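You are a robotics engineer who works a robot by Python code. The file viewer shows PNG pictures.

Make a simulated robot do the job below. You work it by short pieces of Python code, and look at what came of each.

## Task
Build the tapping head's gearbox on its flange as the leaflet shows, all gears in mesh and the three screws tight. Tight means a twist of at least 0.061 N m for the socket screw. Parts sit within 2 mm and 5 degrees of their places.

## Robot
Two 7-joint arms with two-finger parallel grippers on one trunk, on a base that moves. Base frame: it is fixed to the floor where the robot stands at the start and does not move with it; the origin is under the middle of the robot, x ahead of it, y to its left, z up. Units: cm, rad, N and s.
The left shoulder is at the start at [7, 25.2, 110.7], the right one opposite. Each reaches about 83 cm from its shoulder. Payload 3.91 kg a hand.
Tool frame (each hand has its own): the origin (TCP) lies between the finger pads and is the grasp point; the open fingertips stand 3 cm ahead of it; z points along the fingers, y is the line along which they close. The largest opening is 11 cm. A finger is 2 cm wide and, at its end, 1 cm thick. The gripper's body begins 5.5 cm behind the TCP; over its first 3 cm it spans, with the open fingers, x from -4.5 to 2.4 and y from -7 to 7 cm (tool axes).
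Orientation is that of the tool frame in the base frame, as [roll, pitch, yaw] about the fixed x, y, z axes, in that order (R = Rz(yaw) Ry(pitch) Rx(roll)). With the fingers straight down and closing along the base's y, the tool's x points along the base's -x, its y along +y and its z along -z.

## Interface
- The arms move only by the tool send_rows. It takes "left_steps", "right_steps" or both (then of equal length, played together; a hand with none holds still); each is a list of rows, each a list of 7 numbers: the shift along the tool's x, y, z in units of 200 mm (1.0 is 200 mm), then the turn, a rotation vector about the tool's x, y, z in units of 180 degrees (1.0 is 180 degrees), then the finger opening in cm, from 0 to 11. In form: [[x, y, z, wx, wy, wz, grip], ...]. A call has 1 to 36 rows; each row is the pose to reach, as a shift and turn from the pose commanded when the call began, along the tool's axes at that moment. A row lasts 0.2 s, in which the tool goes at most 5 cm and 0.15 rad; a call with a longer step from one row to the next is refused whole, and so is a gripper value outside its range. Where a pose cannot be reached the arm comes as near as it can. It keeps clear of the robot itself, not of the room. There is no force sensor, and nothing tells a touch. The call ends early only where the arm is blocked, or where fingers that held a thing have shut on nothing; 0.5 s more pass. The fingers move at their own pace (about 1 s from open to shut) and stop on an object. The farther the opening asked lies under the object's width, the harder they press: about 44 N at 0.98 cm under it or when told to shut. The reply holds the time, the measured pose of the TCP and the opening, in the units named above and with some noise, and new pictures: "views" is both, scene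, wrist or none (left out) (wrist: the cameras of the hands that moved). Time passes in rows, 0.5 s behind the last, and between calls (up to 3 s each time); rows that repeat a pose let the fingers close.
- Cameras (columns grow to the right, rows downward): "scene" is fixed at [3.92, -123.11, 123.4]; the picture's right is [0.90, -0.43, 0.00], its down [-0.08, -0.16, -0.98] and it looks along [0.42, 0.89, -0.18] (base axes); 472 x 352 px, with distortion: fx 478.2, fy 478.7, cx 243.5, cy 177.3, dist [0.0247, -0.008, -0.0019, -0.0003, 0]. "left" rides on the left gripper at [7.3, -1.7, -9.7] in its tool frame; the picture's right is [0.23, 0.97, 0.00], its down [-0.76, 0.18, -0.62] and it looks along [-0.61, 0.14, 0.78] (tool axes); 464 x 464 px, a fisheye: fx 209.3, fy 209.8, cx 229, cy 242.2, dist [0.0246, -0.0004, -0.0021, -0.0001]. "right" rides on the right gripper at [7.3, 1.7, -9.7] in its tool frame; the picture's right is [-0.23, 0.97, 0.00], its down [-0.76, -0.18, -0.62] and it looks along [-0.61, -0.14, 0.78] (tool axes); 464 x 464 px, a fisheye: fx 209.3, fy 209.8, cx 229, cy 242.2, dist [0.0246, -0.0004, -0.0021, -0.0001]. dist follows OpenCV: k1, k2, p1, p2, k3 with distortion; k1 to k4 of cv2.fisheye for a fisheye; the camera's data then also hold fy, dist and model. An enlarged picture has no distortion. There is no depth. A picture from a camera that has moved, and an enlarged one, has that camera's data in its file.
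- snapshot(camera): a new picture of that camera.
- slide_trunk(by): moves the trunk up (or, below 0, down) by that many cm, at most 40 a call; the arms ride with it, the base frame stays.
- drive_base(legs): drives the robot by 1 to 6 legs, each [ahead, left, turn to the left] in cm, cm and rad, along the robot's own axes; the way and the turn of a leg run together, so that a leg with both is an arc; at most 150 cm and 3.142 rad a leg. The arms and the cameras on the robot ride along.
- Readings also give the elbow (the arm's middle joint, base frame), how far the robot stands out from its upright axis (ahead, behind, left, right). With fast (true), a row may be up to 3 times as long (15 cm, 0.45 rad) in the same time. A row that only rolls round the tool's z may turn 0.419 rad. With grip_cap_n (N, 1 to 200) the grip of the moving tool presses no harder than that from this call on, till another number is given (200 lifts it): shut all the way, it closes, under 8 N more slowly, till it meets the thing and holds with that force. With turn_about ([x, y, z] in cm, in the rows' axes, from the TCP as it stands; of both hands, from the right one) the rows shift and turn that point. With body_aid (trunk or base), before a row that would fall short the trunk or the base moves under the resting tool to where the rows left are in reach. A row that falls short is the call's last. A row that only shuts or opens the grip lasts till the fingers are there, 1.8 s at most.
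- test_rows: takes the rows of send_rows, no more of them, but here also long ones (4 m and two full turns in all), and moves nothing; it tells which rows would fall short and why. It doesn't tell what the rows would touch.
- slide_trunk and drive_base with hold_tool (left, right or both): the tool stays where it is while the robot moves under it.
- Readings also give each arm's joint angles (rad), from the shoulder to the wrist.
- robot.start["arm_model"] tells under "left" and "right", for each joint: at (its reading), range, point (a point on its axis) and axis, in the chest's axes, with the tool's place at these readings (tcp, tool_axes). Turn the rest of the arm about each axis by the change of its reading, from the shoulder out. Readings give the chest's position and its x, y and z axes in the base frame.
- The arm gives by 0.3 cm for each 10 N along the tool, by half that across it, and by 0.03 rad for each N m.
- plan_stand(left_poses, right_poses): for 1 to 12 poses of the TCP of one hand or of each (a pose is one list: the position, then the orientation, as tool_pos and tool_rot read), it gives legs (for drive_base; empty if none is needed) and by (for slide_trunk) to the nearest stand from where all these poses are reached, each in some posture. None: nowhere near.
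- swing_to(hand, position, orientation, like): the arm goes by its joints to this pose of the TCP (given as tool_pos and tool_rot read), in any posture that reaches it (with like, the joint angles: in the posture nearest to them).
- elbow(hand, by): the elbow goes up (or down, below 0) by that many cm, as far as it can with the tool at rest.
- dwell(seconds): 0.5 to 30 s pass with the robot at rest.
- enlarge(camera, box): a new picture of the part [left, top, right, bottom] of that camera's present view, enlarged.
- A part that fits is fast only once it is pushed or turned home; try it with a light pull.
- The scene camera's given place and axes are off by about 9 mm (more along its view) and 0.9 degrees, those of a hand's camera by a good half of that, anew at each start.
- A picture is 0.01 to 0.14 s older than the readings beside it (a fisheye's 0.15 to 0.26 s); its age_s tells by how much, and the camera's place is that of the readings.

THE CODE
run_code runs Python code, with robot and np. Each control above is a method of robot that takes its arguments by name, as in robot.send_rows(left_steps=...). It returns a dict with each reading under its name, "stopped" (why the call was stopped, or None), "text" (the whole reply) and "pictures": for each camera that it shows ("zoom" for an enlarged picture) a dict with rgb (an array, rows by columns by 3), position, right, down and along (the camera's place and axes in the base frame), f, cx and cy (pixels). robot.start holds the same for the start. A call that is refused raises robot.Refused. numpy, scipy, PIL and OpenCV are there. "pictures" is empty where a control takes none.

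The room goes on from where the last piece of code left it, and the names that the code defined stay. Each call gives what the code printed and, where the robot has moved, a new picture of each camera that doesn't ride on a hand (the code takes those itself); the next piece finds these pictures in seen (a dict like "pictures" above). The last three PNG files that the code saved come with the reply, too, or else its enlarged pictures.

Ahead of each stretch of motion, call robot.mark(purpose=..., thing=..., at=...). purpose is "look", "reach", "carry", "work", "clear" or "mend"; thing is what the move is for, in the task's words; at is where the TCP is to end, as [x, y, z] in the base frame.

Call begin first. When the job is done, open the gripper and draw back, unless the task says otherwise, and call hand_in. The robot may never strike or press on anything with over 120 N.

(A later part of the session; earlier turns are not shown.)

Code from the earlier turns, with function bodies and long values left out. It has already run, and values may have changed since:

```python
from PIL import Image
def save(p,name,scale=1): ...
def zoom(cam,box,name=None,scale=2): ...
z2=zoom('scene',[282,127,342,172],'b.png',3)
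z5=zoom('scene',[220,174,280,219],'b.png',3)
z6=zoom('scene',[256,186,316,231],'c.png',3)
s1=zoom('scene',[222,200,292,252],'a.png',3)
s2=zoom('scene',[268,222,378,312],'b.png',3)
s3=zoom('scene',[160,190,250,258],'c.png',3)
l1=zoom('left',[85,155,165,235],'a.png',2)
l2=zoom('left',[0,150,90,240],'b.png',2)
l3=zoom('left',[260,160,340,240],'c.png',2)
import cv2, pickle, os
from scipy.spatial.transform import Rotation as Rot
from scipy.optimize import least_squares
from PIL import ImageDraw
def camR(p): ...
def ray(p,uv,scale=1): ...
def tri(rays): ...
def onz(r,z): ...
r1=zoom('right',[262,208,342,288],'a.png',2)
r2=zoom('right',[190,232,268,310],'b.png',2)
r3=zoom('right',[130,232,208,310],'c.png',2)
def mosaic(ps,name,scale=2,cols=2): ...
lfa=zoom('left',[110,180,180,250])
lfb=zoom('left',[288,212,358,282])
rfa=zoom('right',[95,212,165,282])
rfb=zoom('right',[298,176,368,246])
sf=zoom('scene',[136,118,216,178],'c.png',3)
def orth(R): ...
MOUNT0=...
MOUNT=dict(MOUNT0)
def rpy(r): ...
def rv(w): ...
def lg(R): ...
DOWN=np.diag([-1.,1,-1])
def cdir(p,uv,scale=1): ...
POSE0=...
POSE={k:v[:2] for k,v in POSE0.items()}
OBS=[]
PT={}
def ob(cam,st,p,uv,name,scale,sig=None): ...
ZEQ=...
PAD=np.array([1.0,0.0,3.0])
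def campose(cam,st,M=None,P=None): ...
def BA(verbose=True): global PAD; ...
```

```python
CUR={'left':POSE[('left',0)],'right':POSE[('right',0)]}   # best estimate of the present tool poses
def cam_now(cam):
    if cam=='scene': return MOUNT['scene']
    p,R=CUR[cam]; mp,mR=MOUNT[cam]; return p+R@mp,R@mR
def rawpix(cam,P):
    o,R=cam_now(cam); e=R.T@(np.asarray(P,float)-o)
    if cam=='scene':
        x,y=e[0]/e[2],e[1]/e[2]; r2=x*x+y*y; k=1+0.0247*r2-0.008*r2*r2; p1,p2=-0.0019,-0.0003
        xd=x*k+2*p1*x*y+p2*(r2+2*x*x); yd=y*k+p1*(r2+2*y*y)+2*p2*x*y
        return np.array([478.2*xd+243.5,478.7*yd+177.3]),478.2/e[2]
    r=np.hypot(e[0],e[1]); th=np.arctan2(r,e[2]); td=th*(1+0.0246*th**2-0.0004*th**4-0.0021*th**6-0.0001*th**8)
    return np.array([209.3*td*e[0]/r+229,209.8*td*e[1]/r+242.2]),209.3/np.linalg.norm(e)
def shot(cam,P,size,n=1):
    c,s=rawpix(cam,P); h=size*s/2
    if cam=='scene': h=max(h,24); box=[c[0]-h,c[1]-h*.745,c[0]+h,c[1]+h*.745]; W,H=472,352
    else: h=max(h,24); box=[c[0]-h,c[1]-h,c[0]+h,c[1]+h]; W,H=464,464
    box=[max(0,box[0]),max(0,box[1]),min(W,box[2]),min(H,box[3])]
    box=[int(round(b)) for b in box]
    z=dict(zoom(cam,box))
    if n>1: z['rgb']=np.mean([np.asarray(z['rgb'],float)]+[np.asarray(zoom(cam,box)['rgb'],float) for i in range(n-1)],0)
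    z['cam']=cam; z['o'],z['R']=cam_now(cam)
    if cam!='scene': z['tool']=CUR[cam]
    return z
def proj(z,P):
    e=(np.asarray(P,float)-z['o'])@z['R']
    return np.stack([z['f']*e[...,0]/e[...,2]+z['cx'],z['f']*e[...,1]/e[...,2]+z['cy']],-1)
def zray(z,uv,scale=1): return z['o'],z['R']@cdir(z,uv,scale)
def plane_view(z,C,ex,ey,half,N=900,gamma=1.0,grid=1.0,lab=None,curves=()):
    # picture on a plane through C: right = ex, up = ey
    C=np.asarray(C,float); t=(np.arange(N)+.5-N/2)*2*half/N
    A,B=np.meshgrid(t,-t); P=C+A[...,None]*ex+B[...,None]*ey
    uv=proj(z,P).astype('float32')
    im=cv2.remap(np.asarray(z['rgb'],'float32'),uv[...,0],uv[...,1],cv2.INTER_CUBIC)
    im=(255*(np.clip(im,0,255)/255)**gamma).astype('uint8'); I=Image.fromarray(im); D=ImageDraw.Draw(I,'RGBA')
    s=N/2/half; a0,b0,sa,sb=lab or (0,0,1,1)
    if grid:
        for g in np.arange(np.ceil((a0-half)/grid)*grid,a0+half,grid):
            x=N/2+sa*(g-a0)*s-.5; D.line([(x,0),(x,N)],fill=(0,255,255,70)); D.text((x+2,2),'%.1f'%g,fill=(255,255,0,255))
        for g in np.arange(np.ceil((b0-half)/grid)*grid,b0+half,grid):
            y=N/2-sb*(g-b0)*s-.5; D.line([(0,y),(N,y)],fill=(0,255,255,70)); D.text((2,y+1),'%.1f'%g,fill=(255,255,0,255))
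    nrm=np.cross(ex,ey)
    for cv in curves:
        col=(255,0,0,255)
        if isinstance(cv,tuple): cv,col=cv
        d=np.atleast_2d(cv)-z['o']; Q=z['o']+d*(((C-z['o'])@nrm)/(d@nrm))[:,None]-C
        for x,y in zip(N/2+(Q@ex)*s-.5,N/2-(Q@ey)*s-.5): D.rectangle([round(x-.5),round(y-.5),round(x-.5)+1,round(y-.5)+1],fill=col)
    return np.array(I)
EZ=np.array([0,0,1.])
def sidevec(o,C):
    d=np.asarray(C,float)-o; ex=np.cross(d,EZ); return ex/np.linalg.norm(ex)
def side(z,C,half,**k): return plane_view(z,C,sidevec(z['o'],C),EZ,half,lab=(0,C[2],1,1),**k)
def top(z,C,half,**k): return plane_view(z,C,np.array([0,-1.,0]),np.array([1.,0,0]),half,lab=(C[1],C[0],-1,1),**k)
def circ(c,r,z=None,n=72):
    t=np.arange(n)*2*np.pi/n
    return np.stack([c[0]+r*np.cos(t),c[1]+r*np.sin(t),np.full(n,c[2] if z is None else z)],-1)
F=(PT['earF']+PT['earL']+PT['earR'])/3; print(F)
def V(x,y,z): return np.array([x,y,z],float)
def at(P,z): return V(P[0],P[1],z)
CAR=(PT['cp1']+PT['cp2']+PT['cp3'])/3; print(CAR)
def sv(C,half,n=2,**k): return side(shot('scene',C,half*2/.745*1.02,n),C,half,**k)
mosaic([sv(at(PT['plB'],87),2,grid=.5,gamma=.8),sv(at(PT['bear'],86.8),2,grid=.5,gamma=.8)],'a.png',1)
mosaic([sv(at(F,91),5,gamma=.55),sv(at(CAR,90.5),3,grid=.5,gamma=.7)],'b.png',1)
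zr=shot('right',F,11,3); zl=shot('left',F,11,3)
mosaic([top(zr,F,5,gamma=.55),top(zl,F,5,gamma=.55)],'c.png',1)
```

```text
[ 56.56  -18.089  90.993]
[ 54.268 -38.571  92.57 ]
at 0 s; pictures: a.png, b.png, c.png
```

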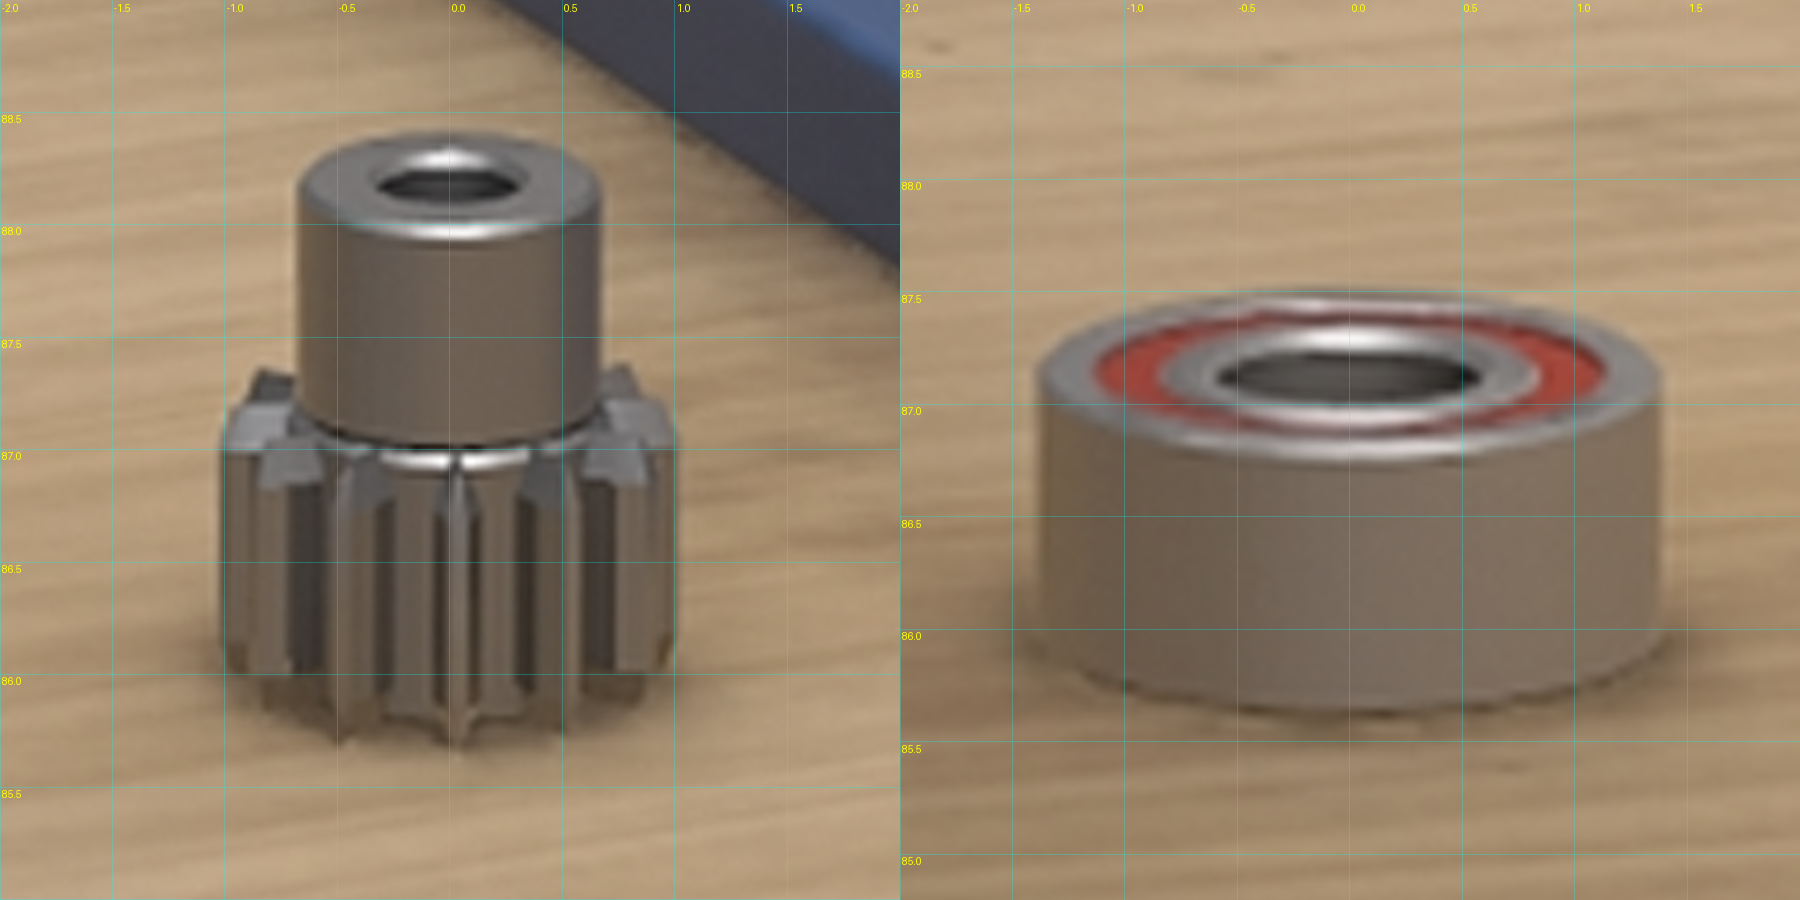

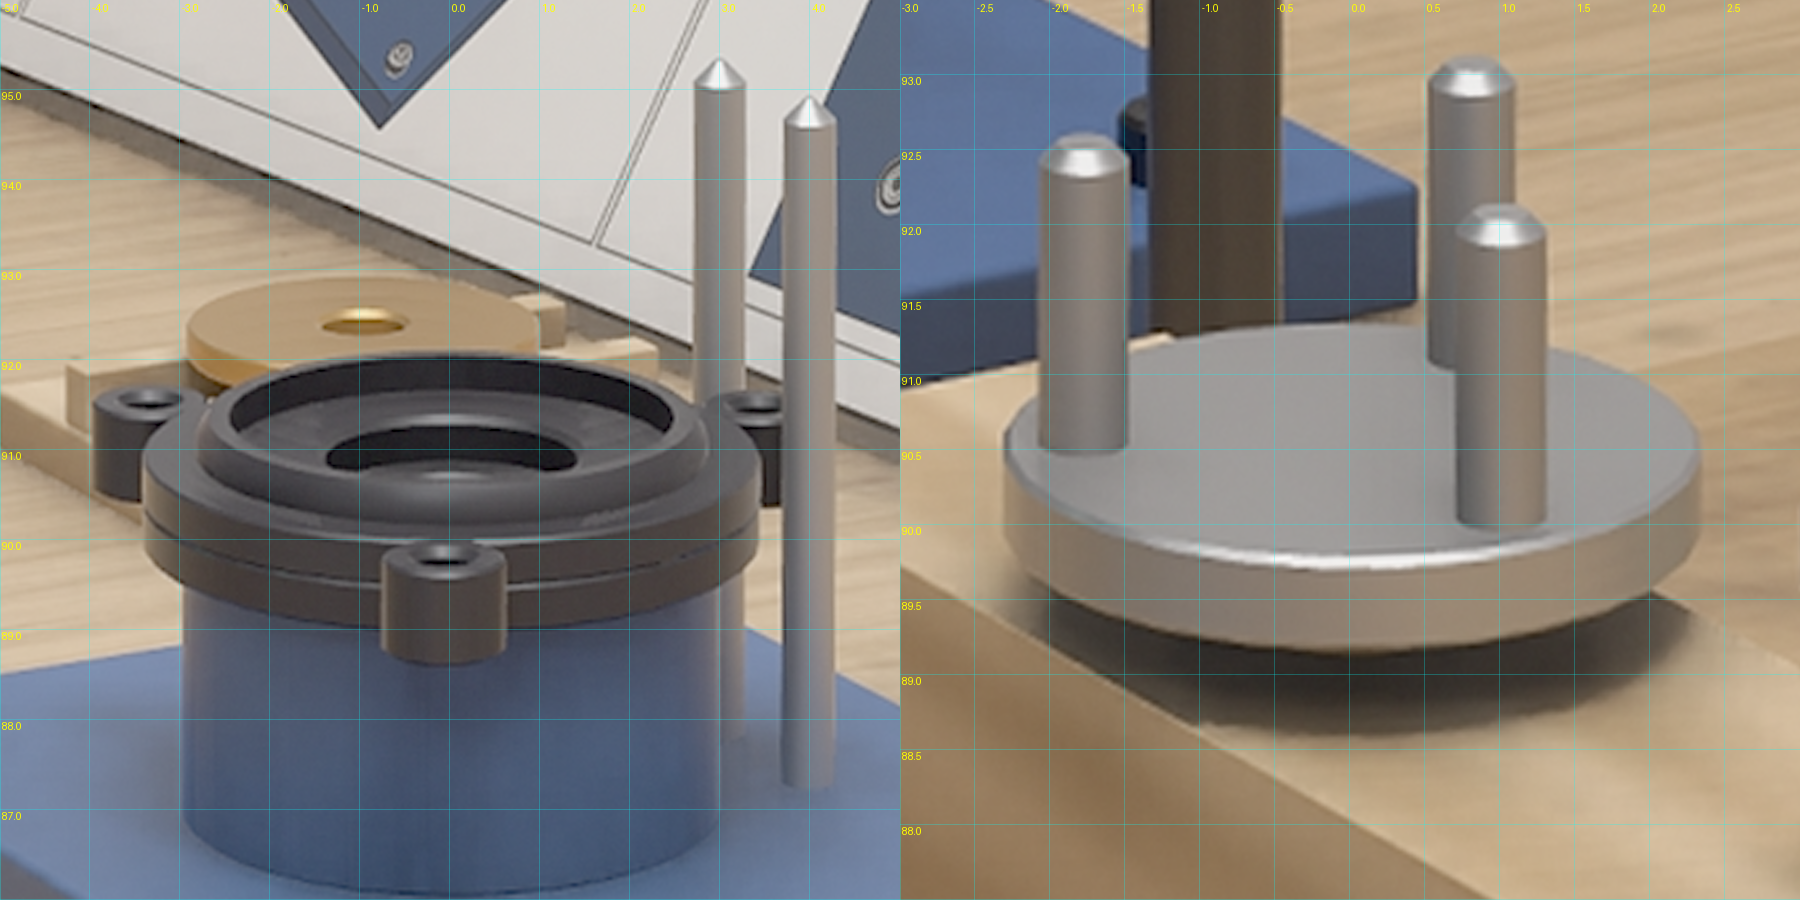

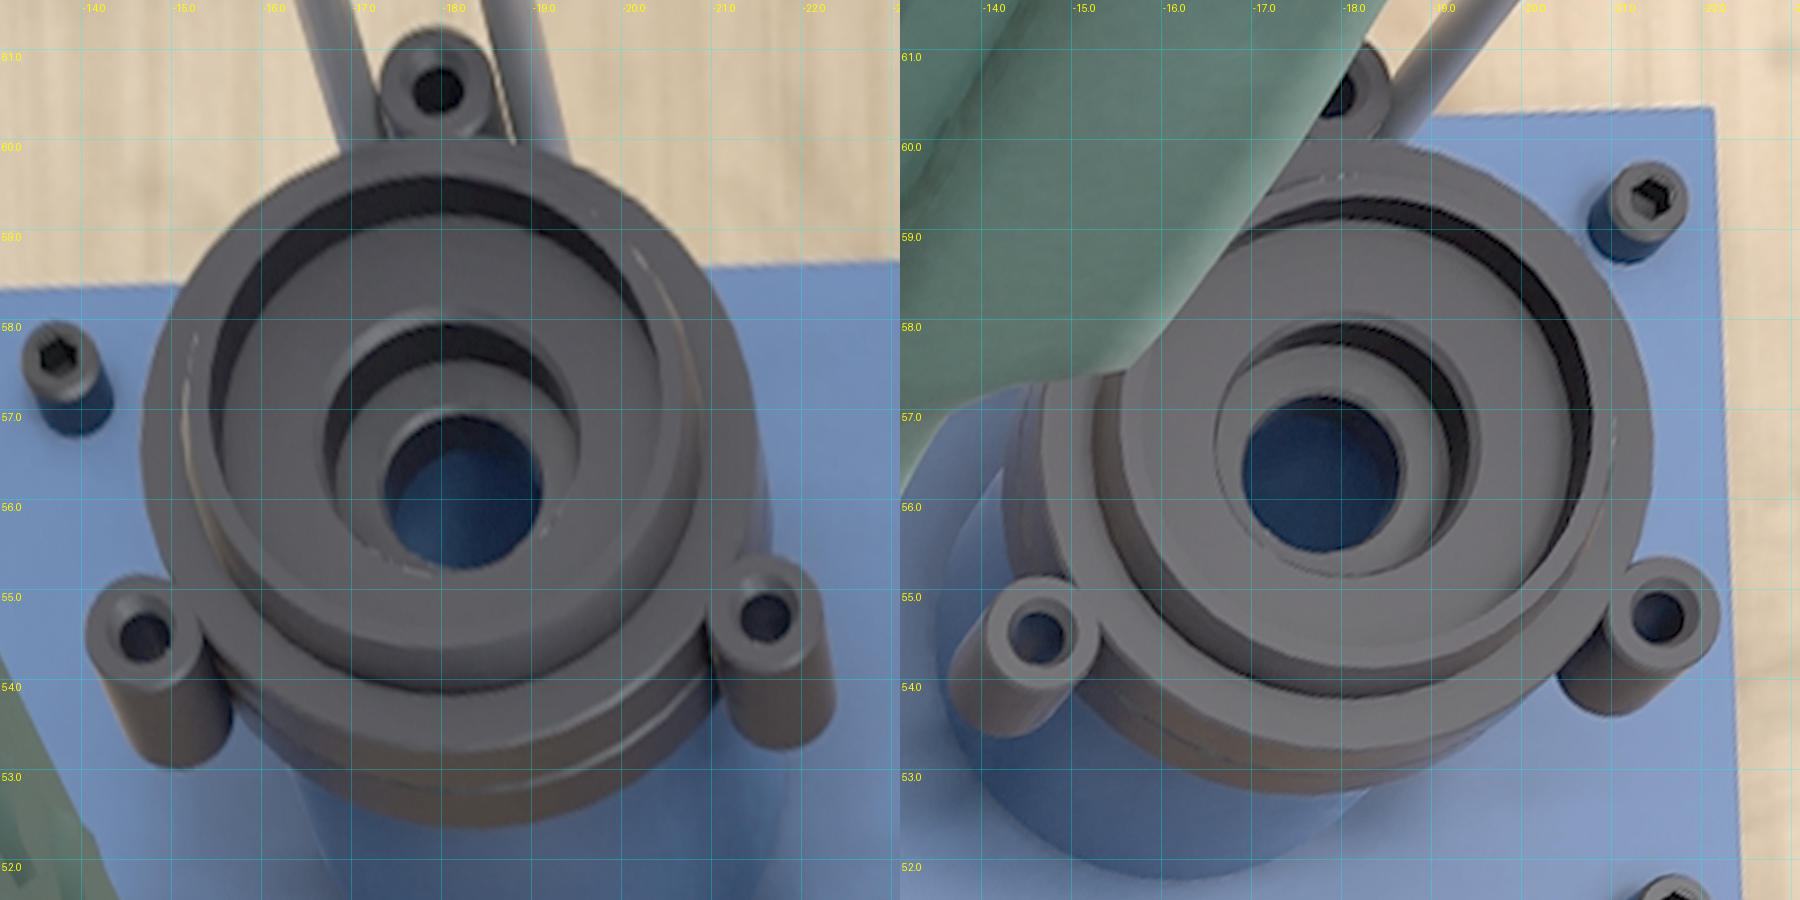

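```python
def sray(p,uv,s): return MOUNT['scene'][0],MOUNT['scene'][1]@cdir(p,uv,s)
for zt in (88.3,88.6,88.9,89.2): print('cover boss',onz(sray(s2,(1106,47),3),zt))
for zt in (87.4,87.6,87.8,88.0):
    E=np.array([onz(sray(s2,uv,3),zt) for uv in [(921,94),(1222,148),(1174,60)]]); c=E.mean(0); print(zt,c,np.linalg.norm(E-c,axis=1),np.degrees(np.arctan2(*(E-c)[:,1::-1].T)))
l2['o'],l2['R']=cam_now('left')
e3=onz(zray(l2,(496,889),2),88.56); RING=(e3+PT['ringE1']+PT['ringE2'])/3; print('ring',RING,e3)
COV=onz(sray(s2,(1106,47),3),88.7)
mosaic([sv(at(COV,87.5),5,gamma=.55),sv(at(RING,88),5,gamma=.8)],'a.png',1)
mosaic([sv(at(PT['scr2'],90.7),2,grid=.5,gamma=.6),sv(at(PT['keyhole'],94),5.5,gamma=.7)],'b.png',1)
zw=shot('left',PT['washer'],11,2); zs=shot('right',at(PT['sun'],88.5),8,2)
mosaic([top(zw,PT['washer'],5,gamma=1),side(zs,at(PT['sun'],88.5),4,gamma=.55)],'c.png',1)
```

```text
cover boss [ 82.894 -23.901  88.3  ]
cover boss [ 82.229 -24.726  88.6  ]
cover boss [ 81.563 -25.552  88.9  ]
cover boss [ 80.898 -26.378  89.2  ]
87.4 [ 82.18  -24.827  87.4  ] [4.068 4.02  3.921] [148.095 -89.899  28.481]
87.6 [ 81.751 -25.358  87.6  ] [4.046 3.998 3.9  ] [148.095 -89.899  28.481]
87.8 [ 81.322 -25.89   87.8  ] [4.024 3.976 3.878] [148.095 -89.899  28.481]
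88.0 [ 80.893 -26.422  88.   ] [4.002 3.954 3.857] [148.095 -89.899  28.481]
ring [ 66.404 -39.93   88.561] [ 68.754 -36.777  88.56 ]
at 0 s; pictures: a.png, b.png, c.png
```

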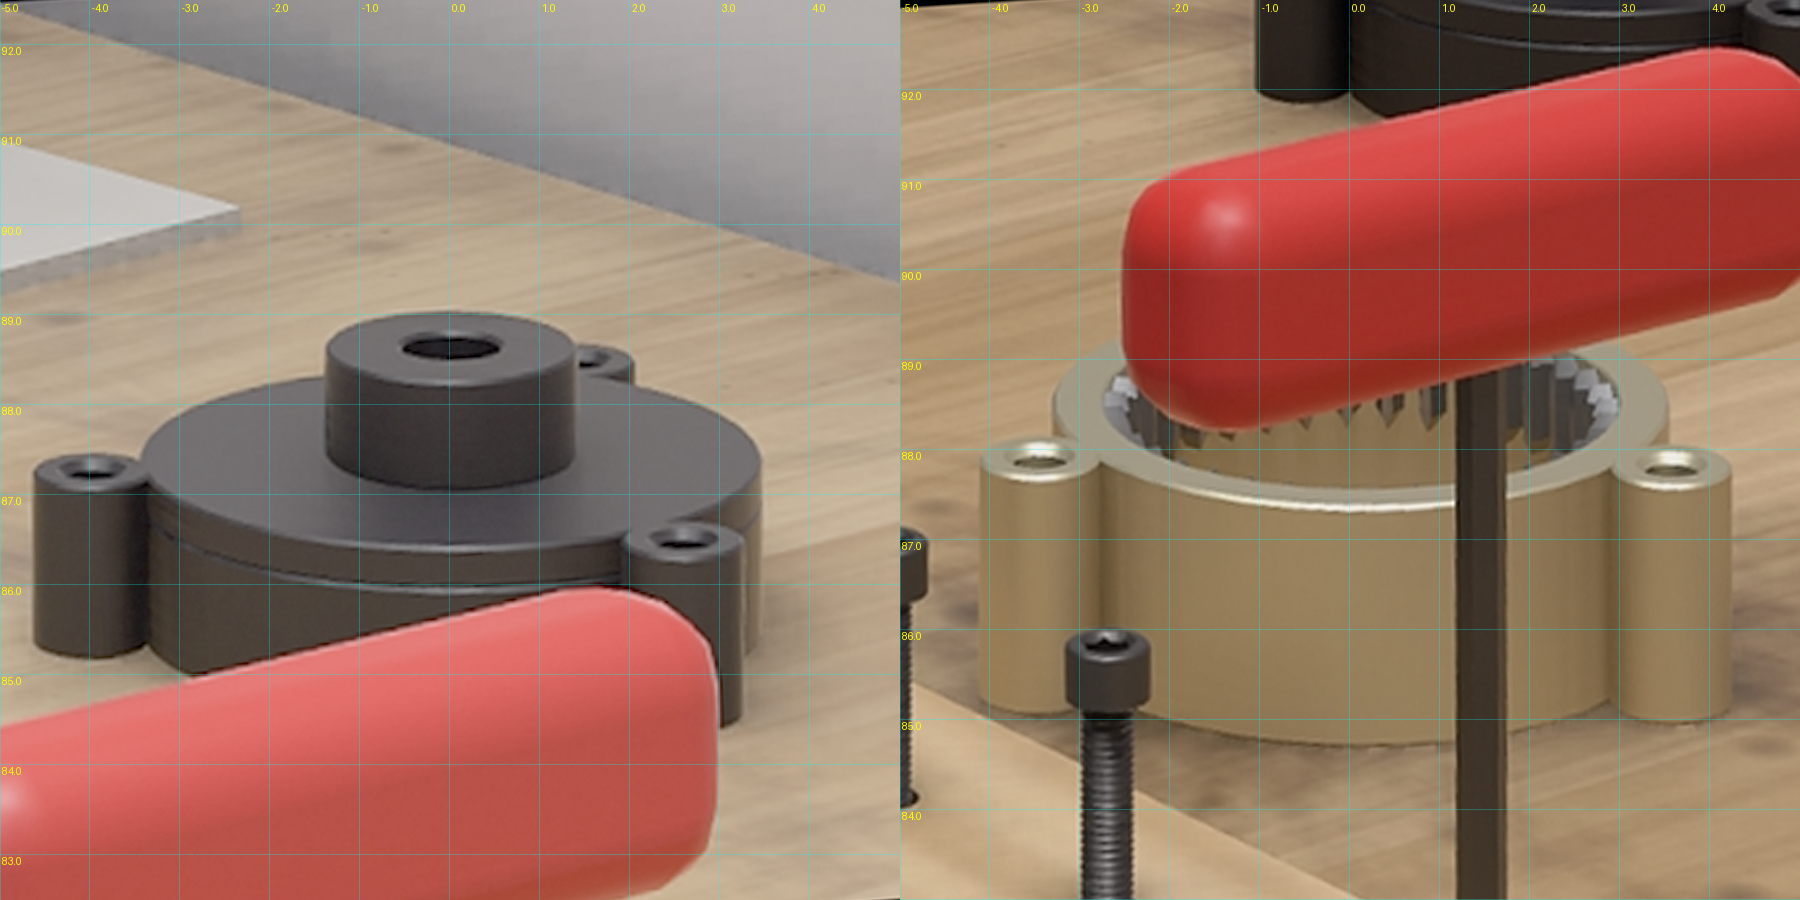

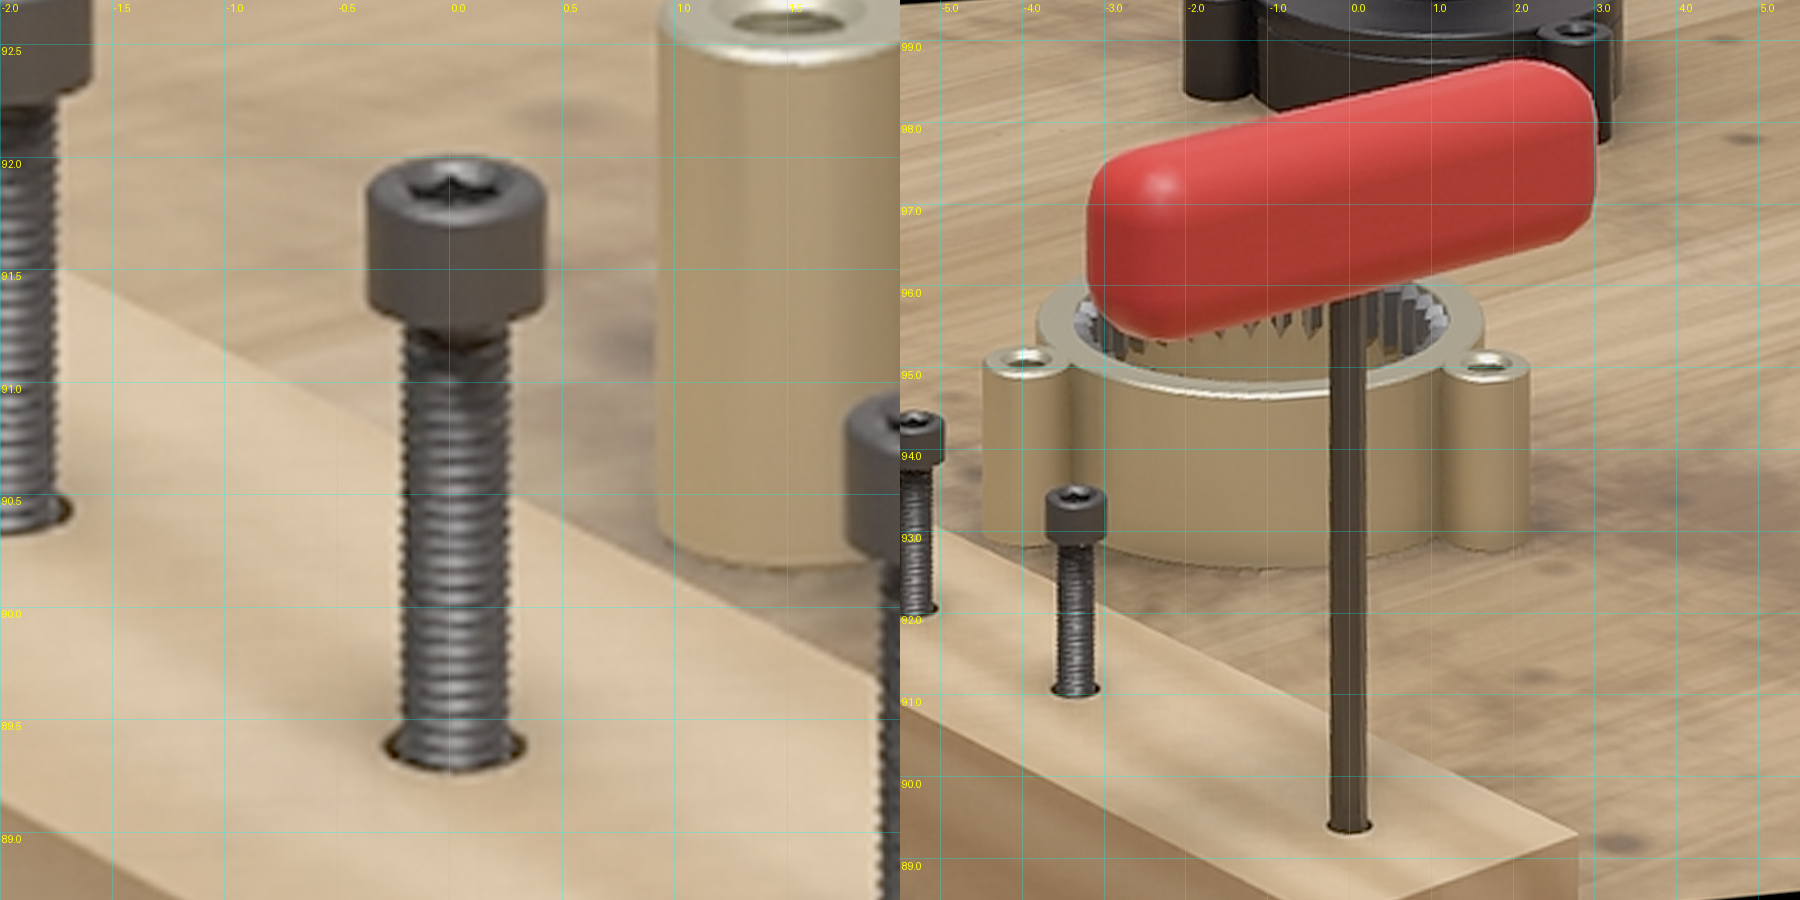

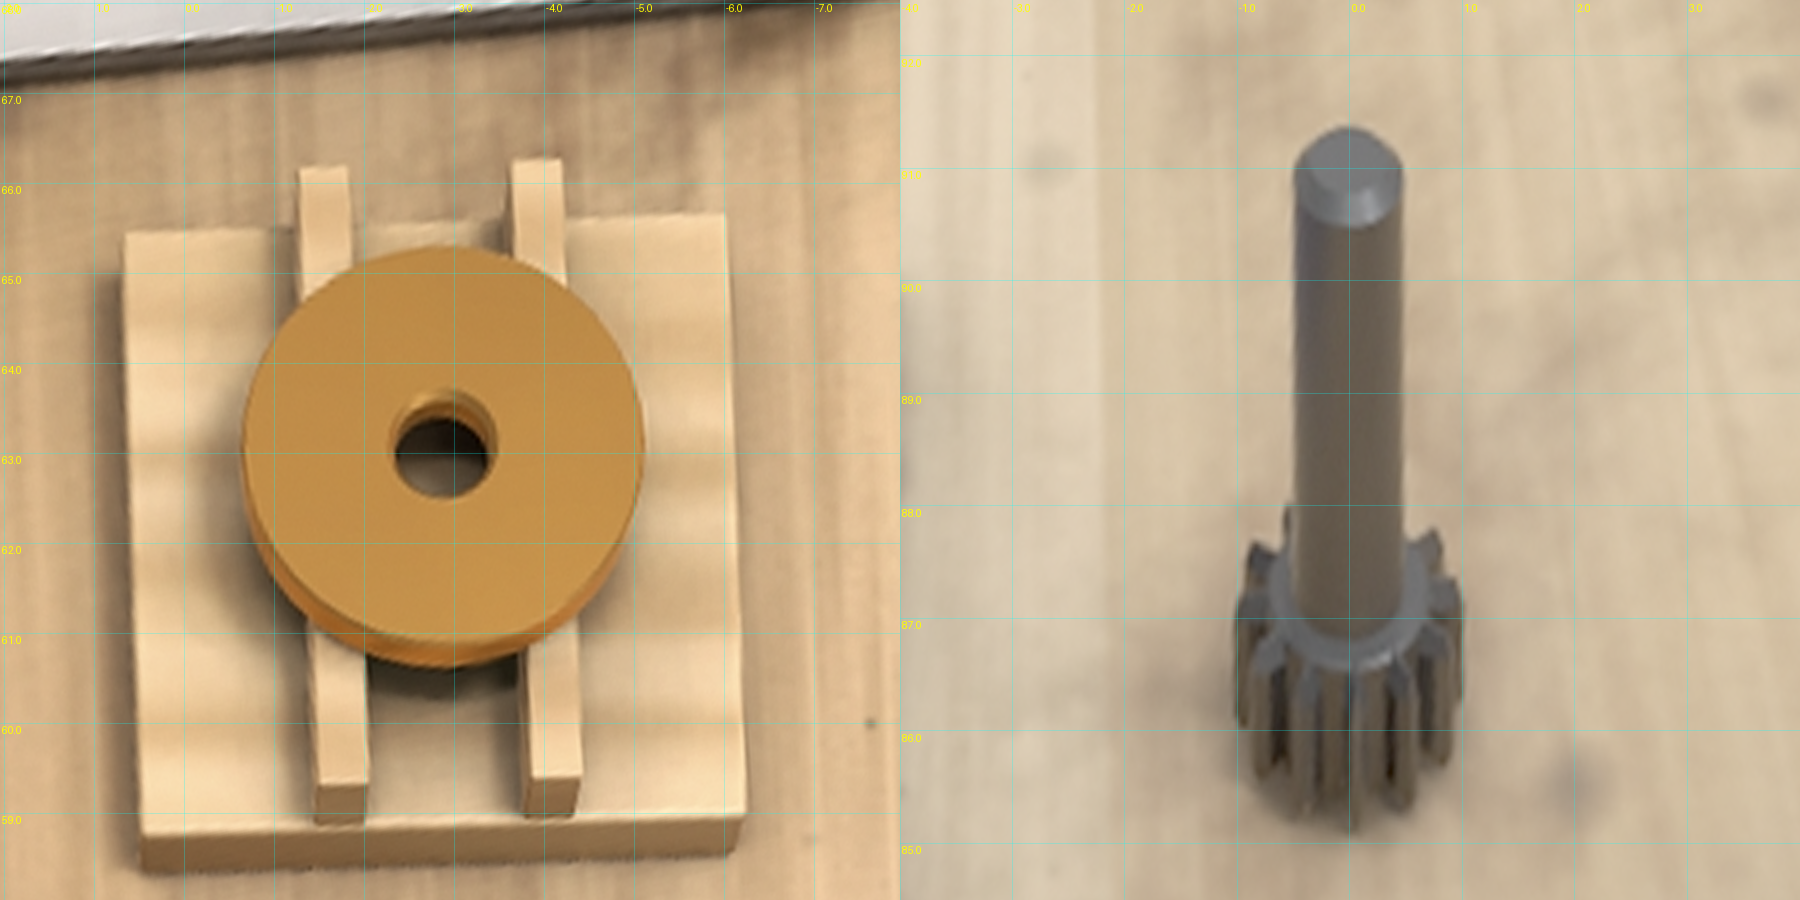

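```python
COV=V(80.9,-26.4,89.2)
def Rz(a): return rv(V(0,0,a))
def RD(deg): return Rz(np.radians(deg))@DOWN
def pose6(p,deg): return list(map(float,p))+list(map(float,Rot.from_matrix(RD(deg)).as_euler('xyz')))
LP=[pose6(at(PT['bear'],89.7),0),pose6(at(PT['plC'],90.4),0),pose6(at(F,94),-30),pose6(at(F,104),-30),pose6(at(PT['washer'],90.4),0),pose6(at(PT['plA'],90.4),-30)]
RP=[pose6(at(COV,91.2),28),pose6(at(COV,102),28),pose6(at(F,94),0),pose6(at(F,110),0),pose6(at(RING,90),50),pose6(at(PT['keyhole'],96),0),pose6(at(PT['keyhole'],110),0),pose6(at(PT['plB'],90.4),0)]
print(robot.plan_stand(left_poses=LP,right_poses=RP)['text'])
AM=robot.start['arm_model']
CH0=(np.array(robot.start['chest position']),np.array(robot.start['chest axes']).T)
def fk(hand,q,chest=CH0):
    m=AM[hand]; R=np.eye(3); t=np.zeros(3); pts=[]
    for i in range(7):
        a=np.array(m['axis'][i]); a=a/np.linalg.norm(a); p=np.array(m['point'][i]); pts.append(R@p+t)
        Ri=rv(a*(q[i]-m['at'][i])); t=t+R@(p-Ri@p); R=R@Ri
    cp,cR=chest
    return cp+cR@(R@np.array(m['tcp'])+t), cR@R@orth(np.array(m['tool_axes']).T), np.array([cp+cR@p for p in pts])
def ik(hand,p,R,q0,chest):
    rg=np.array(AM[hand]['range']); q0=np.array(q0)
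    def f(q):
        a,b,_=fk(hand,q,chest); return np.concatenate([a-p,30*lg(b.T@R),0.05*(q-q0)])
    s=least_squares(f,np.clip(q0,rg[:,0]+1e-3,rg[:,1]-1e-3),bounds=(rg[:,0],rg[:,1])); return s.x,np.linalg.norm(s.fun[:6])
print(fk('right',robot.start['right_joint angles']))
ch=(CH0[0]+V(14,-10,0),CH0[1])
for h,PS in (('left',LP),('right',RP)):
    for ps in PS:
        q,e=ik(h,np.array(ps[:3]),rpy(ps[3:]),robot.start[h+'_joint angles'],ch); print(h,np.round(ps[:3],1),q,round(e,3),fk(h,q,ch)[2][3])
# bench edge and leaflet
for uv in [(0,455),(450,555),(900,665)]: print('edge',onz(zray(l2,uv,2),86))
print('leaflet foot',onz(sray(z6,(962,1035),3),86),onz(sray(z5,(82,625),3),86))
o,d=sray(z2,(1378,108),3); 
for y in (-14,-13,-12,-11,-10): print(o+d*(y-o[1])/d[1])
```

```text
legs: [[22.5, -22.5, 0.0], [0.0, 0.0, 0.262]]
by: 10.0
(array([ 31.901, -29.191, 111.321]), array([[-1.   ,  0.001,  0.   ],
       [ 0.001,  1.   , -0.001],
       [-0.   , -0.001, -1.   ]]), array([[  6.985, -18.17 , 110.663],
       [  6.985, -25.17 , 110.663],
       [  7.677, -33.687, 115.815],
       [ 11.839, -52.601, 129.114],
       [ 19.511, -45.982, 130.855],
       [ 31.888, -29.176, 130.322],
       [ 31.893, -29.18 , 124.829]]))
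left [51.8 15.2 89.7] [ 1.952  1.088 -1.496  2.331 -1.642  1.583 -1.902] 0.0 [ 38.946  43.326 108.546]
left [47.2 24.5 90.4] [ 2.018  1.471 -1.554  2.438 -1.611  1.545 -2.175] 0.0 [ 27.271  48.045 110.308]
left [ 56.6 -18.1  94. ] [ 2.085  0.012 -1.506  1.607 -1.564  1.635 -2.07 ] 0.0 [ 54.296  12.635 110.993]
left [ 56.6 -18.1 104. ] [ 2.23  -0.012 -1.363  1.534 -1.426  1.78  -2.088] 0.0 [ 53.767  11.897 116.204]
left [63.  -2.9 90.4] [ 2.005  0.42  -1.513  1.743 -1.635  1.609 -1.822] 0.0 [ 52.515  26.059 108.413]
left [ 45.7 -13.9  90.4] [ 2.006  0.105 -1.552  2.059 -1.632  1.615 -1.713] 0.0 [ 54.305  15.737 108.209]
right [ 80.9 -26.4  91.2] [-1.071  2.566  1.571  1.35   1.552 -1.443  0.286] 6.833 [ 50.528 -50.777 110.366]
right [ 80.9 -26.4 102. ] [-0.886  2.566  1.571  1.335  1.678 -1.565  0.277] 7.419 [ 50.083 -50.777 115.78 ]
right [ 56.6 -18.1  94. ] [-0.995  2.566  1.571  2.059  1.633 -1.541  1.484] 2.02 [ 50.465 -50.777 112.61 ]
right [ 56.6 -18.1 110. ] [-0.582  2.566  1.571  1.932  2.035 -1.617  1.38 ] 2.931 [ 47.205 -50.777 124.278]
right [ 66.4 -39.9  90. ] [-0.491  2.401  0.697  1.749  1.942 -1.074 -0.143] 0.0 [ 44.016 -56.187 122.677]
right [ 54.9 -57.   96. ] [ 0.206  1.767  0.305  1.966  1.742 -1.494  0.448] 0.0 [ 25.931 -67.632 116.847]
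right [ 54.9 -57.  110. ] [ 0.326  1.925  0.469  1.81   1.979 -1.736  0.39 ] 0.0 [ 25.964 -65.913 122.769]
right [ 47.6 -22.2  90.4] [-0.681  2.566  1.142  2.374  1.646 -1.198  1.716] 0.001 [ 48.752 -51.003 120.398]
edge [ 42.725 -57.189  86.   ]
edge [ 41.609 -32.168  86.   ]
edge [40.872 -1.045 86.   ]
leaflet foot [ 70.534 -13.831  86.   ] [66.015 27.568 86.   ]
[ 83.897 -14.    112.498]
[ 84.639 -13.    112.392]
[ 85.381 -12.    112.286]
[ 86.122 -11.    112.18 ]
[ 86.864 -10.    112.073]
at 0 s; pictures: scene
```

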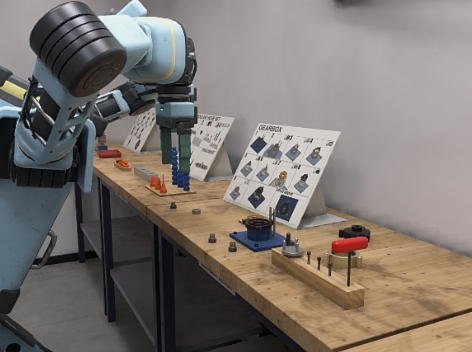

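```python
QR=[2.0,0.9,-1.5,2.1,1.6,-1.55,1.0]
ch=(CH0[0]+V(15,-10,0),CH0[1])
for ps in RP+[pose6(at(CAR,100),0)]:
    q,e=ik('right',np.array(ps[:3]),rpy(ps[3:]),QR,ch); print(np.round(ps[:3],1),q,round(e,3),fk('right',q,ch)[2][3])
q0=np.array(robot.start['right_joint angles'])
for t in np.linspace(0,1,6):
    p,R,pts=fk('right',q0+(q-q0)*t,ch); print(p,R[:,2],pts[3])
print('back edge',onz(sray(s2,(1250,0),3),86),onz(sray(s2,(1415,57),3),86))
zz=shot('scene',V(31.9,-29.2,122),45); 
mosaic([plane_view(zz,V(31.9,-29.2,122),V(1,0,0),EZ,17,grid=2,lab=(31.9,122,1,1),gamma=.7)],'a.png',1,1)
zoom('scene',[0,100,260,352],'b.png',2);
```

```text
[ 80.9 -26.4  91.2] [ 2.062  0.312 -1.546  0.959  1.545 -1.576  0.158] 0.0 [ 54.577 -42.516 110.131]
[ 80.9 -26.4 102. ] [ 2.223  0.276 -1.495  0.881  1.604 -1.746  0.125] 0.001 [ 54.456 -41.354 115.551]
[ 56.6 -18.1  94. ] [ 2.094  0.505 -1.511  2.042  1.611 -1.625  1.538] 0.0 [ 52.558 -48.641 111.239]
[ 56.6 -18.1 110. ] [ 2.41   0.465 -1.383  1.878  1.961 -1.79   1.484] 0.0 [ 51.199 -47.473 121.23 ]
[ 66.4 -39.9  90. ] [ 2.017  0.958 -1.535  1.792  1.531 -1.562 -0.039] 0.0 [ 43.546 -60.665 109.39 ]
[ 54.9 -57.   96. ] [ 2.075  1.528 -1.428  1.999  1.627 -1.694  0.475] 0.0 [ 26.392 -68.29  111.068]
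[ 54.9 -57.  110. ] [ 2.701  1.399 -1.695  1.843  1.817 -2.007  0.492] 0.0 [ 29.207 -67.454 115.366]
[ 47.6 -22.2  90.4] [ 2.     0.65  -1.539  2.406  1.515 -1.607  1.753] 0.0 [ 50.207 -52.926 108.482]
[ 54.3 -38.6 100. ] [ 2.179  1.144 -1.392  2.235  1.77  -1.755  1.112] 0.0 [ 38.305 -64.249 112.803]
[ 46.901 -39.191 111.321] [ 0.    -0.001 -1.   ] [ 26.839 -62.601 129.114]
[ 46.918 -45.464 109.708] [ 0.052  0.098 -0.994] [ 22.064 -66.128 123.235]
[ 47.567 -47.568 106.125] [ 0.059  0.209 -0.976] [ 21.8   -68.105 116.298]
[ 49.563 -45.713 102.613] [ 0.025  0.265 -0.964] [ 25.758 -68.368 111.074]
[ 52.041 -41.8   100.53 ] [-0.016  0.203 -0.979] [ 32.132 -66.991 109.671]
[ 54.268 -38.571 100.   ] [ 0.  0. -1.] [ 38.305 -64.249 112.803]
back edge [ 93.864 -15.755  86.   ] [ 94.133 -21.438  86.   ]
at 0 s; pictures: a.png, b.png
```

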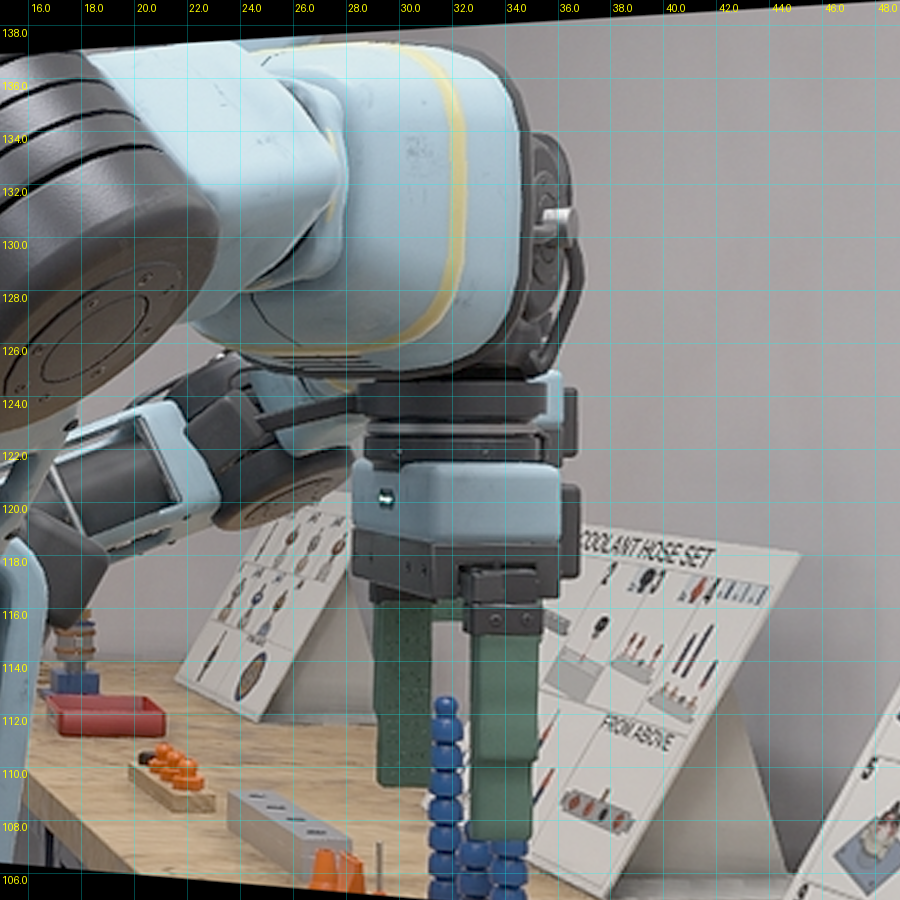

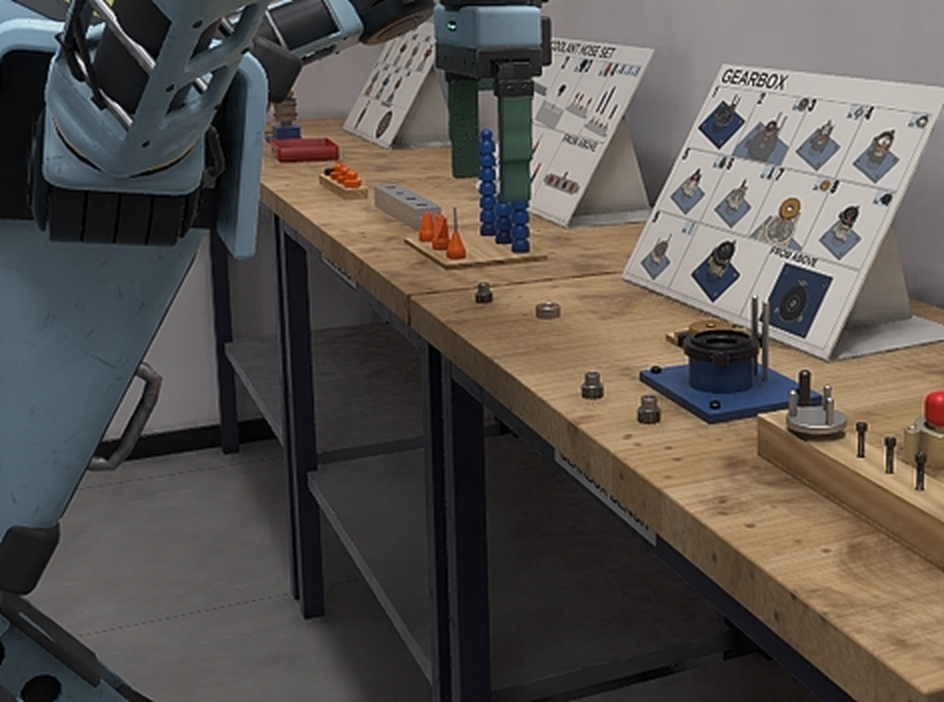

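```python
CMD={h:(POSE[(h,0)][0].copy(),DOWN.copy()) for h in('left','right')}
GRIP={'left':11.0,'right':11.0}
LOG=[]
def show(r,hands=('left','right')):
    global LAST
    LAST=r
    if r['stopped']: print('STOPPED',r['stopped'])
    for h in hands:
        p=np.array(r[h+'_tool_pos']);R=rpy(r[h+'_tool_rot'])
        print(h,'t',r['time'],'cmd',CMD[h][0],'read-cmd',p-CMD[h][0],'rot mrad',np.round(lg(R@CMD[h][1].T)*1000,1),'grip',r[h+'_grip_width'],'q',r[h+'_joint angles'])
    LOG.append(({h:CMD[h] for h in CMD},{k:v for k,v in r.items() if k!='pictures'}))
    print('chest',r.get('chest position'),r.get('robot x, y, heading'))
    known=('time','left_','right_','trunk','robot x','stands','chest')
    for l in r['text'].split('\n'):
        if not l.startswith(known): print('  >>',l)
robot.mark(purpose='reach',thing='bearing',at=[58.1,-7.4,115.2])
r=robot.drive_base(legs=[[15,-10,0]])
for h in CMD: CMD[h]=(CMD[h][0]+V(15,-10,0),CMD[h][1])
show(r); print(r['text'])
```

```text
left t 2.1 cmd [ 58.141  -7.358 115.159] read-cmd [ 0.219 -0.162  0.031] rot mrad [ 1.6 -0.  -3.6] grip 10.99 q [2.389, 0.241, -1.229, 1.613, -1.229, 1.957, -1.649]
right t 2.1 cmd [ 46.901 -39.179 111.347] read-cmd [ 0.039 -0.181  0.033] rot mrad [ 0.6 -1.  -6.6] grip 11.0 q [0.377, 2.119, 0.667, 2.29, 2.297, -1.546, 0.937]
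chest [20.28, -9.99, 111.75] [15.33, -9.97, -0.002]
time: 2.1
left_tool_pos: [58.36, -7.52, 115.19]
left_tool_rot: [3.14, 0.0, 3.138]
left_grip_width: 10.99
left_joint angles: [2.389, 0.241, -1.229, 1.613, -1.229, 1.957, -1.649]
left_elbow: [53.38, 20.39, 121.57]
right_tool_pos: [46.94, -39.36, 111.38]
right_tool_rot: [3.141, 0.001, 3.135]
right_grip_width: 11.0
right_joint angles: [0.377, 2.119, 0.667, 2.29, 2.297, -1.546, 0.937]
right_elbow: [26.91, -62.76, 128.92]
trunk travel left (down, up): [-37.1, 14.3]
robot x, y, heading: [15.33, -9.97, -0.002]
stands out: [48.1, 30.1, 37.3, 60.4]
chest position: [20.28, -9.99, 111.75]
chest axes: [[0.8727, -0.003, -0.4883], [0.0033, 1.0, -0.0002], [0.4883, -0.0014, 0.8727]]
at 2 s; pictures: scene
```

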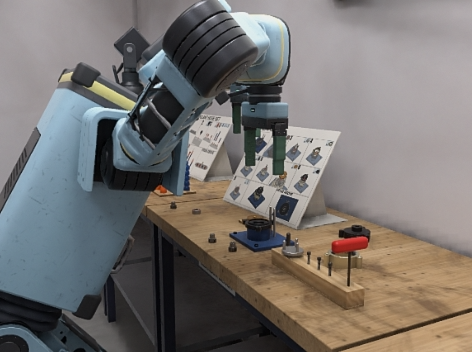

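```python
CMD['left']=(CMD['left'][0]+V(.15,-.17,0),Rz(-.0035)@DOWN); CMD['right']=(CMD['right'][0]+V(.04,-.15,0),Rz(-.0035)@DOWN)
for h in CMD:
    POSE0[(h,1)]=(CMD[h][0].copy(),CMD[h][1].copy(),0.08,0.002); POSE[(h,1)]=CMD[h]; CUR[h]=CMD[h]
TILES={}
def tiles(cam,names,fn,half=1.0,N=300,cols=6,gamma=.7):
    ims=[]
    for k,n in enumerate(names):
        P=PT[n].copy(); z=shot(cam,P,half*3); im=top(z,P,half,N=N,grid=0,gamma=gamma).copy()
        cv2.putText(im,n,(3,14),0,.5,(255,255,0),1); c=N//2
        im[c-1:c+1,c-1:c+1]=(255,0,0); im[0,:]=255; im[:,0]=255
        TILES[(cam,n)]=(z,P,half,N,(k%cols)*N,(k//cols)*N); ims.append(im)
    mosaic(ims,fn,1,cols)
def pick(cam,st,n,uv,sig=None):
    z,P,half,N,x0,y0=TILES[(cam,n)]; s=N/2/half
    Q=P+V(-(uv[1]-y0+.5-N/2)/s,-(uv[0]-x0+.5-N/2)/s,0)
    d=z['R'].T@(Q-z['o']); dist=np.linalg.norm(d)
    OBS.append((cam,st,d/dist,n,sig or np.hypot(0.012/dist,0.0004)))
    return Q
PT['cover']=COV.copy(); PT['ringE3']=e3.copy()
tiles('left',['earF','earL','earR','b--','b-+','b++','c--','c-+','c++','plA','plB','plC','bear','washer','pinL','pinR','cp1','cp2'],'a.png')
tiles('right',['earF','earL','earR','b--','b+-','c--','c+-','plA','plB','sun','cp1','cp2','cp3','scr1','scr2','scr3','ringE1','ringE2'],'b.png')
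mosaic([robot.snapshot(camera=h)['pictures'][h] for h in('left','right')],'c.png',1.5)
```

```text
at 2 s; pictures: a.png, b.png, c.png
```

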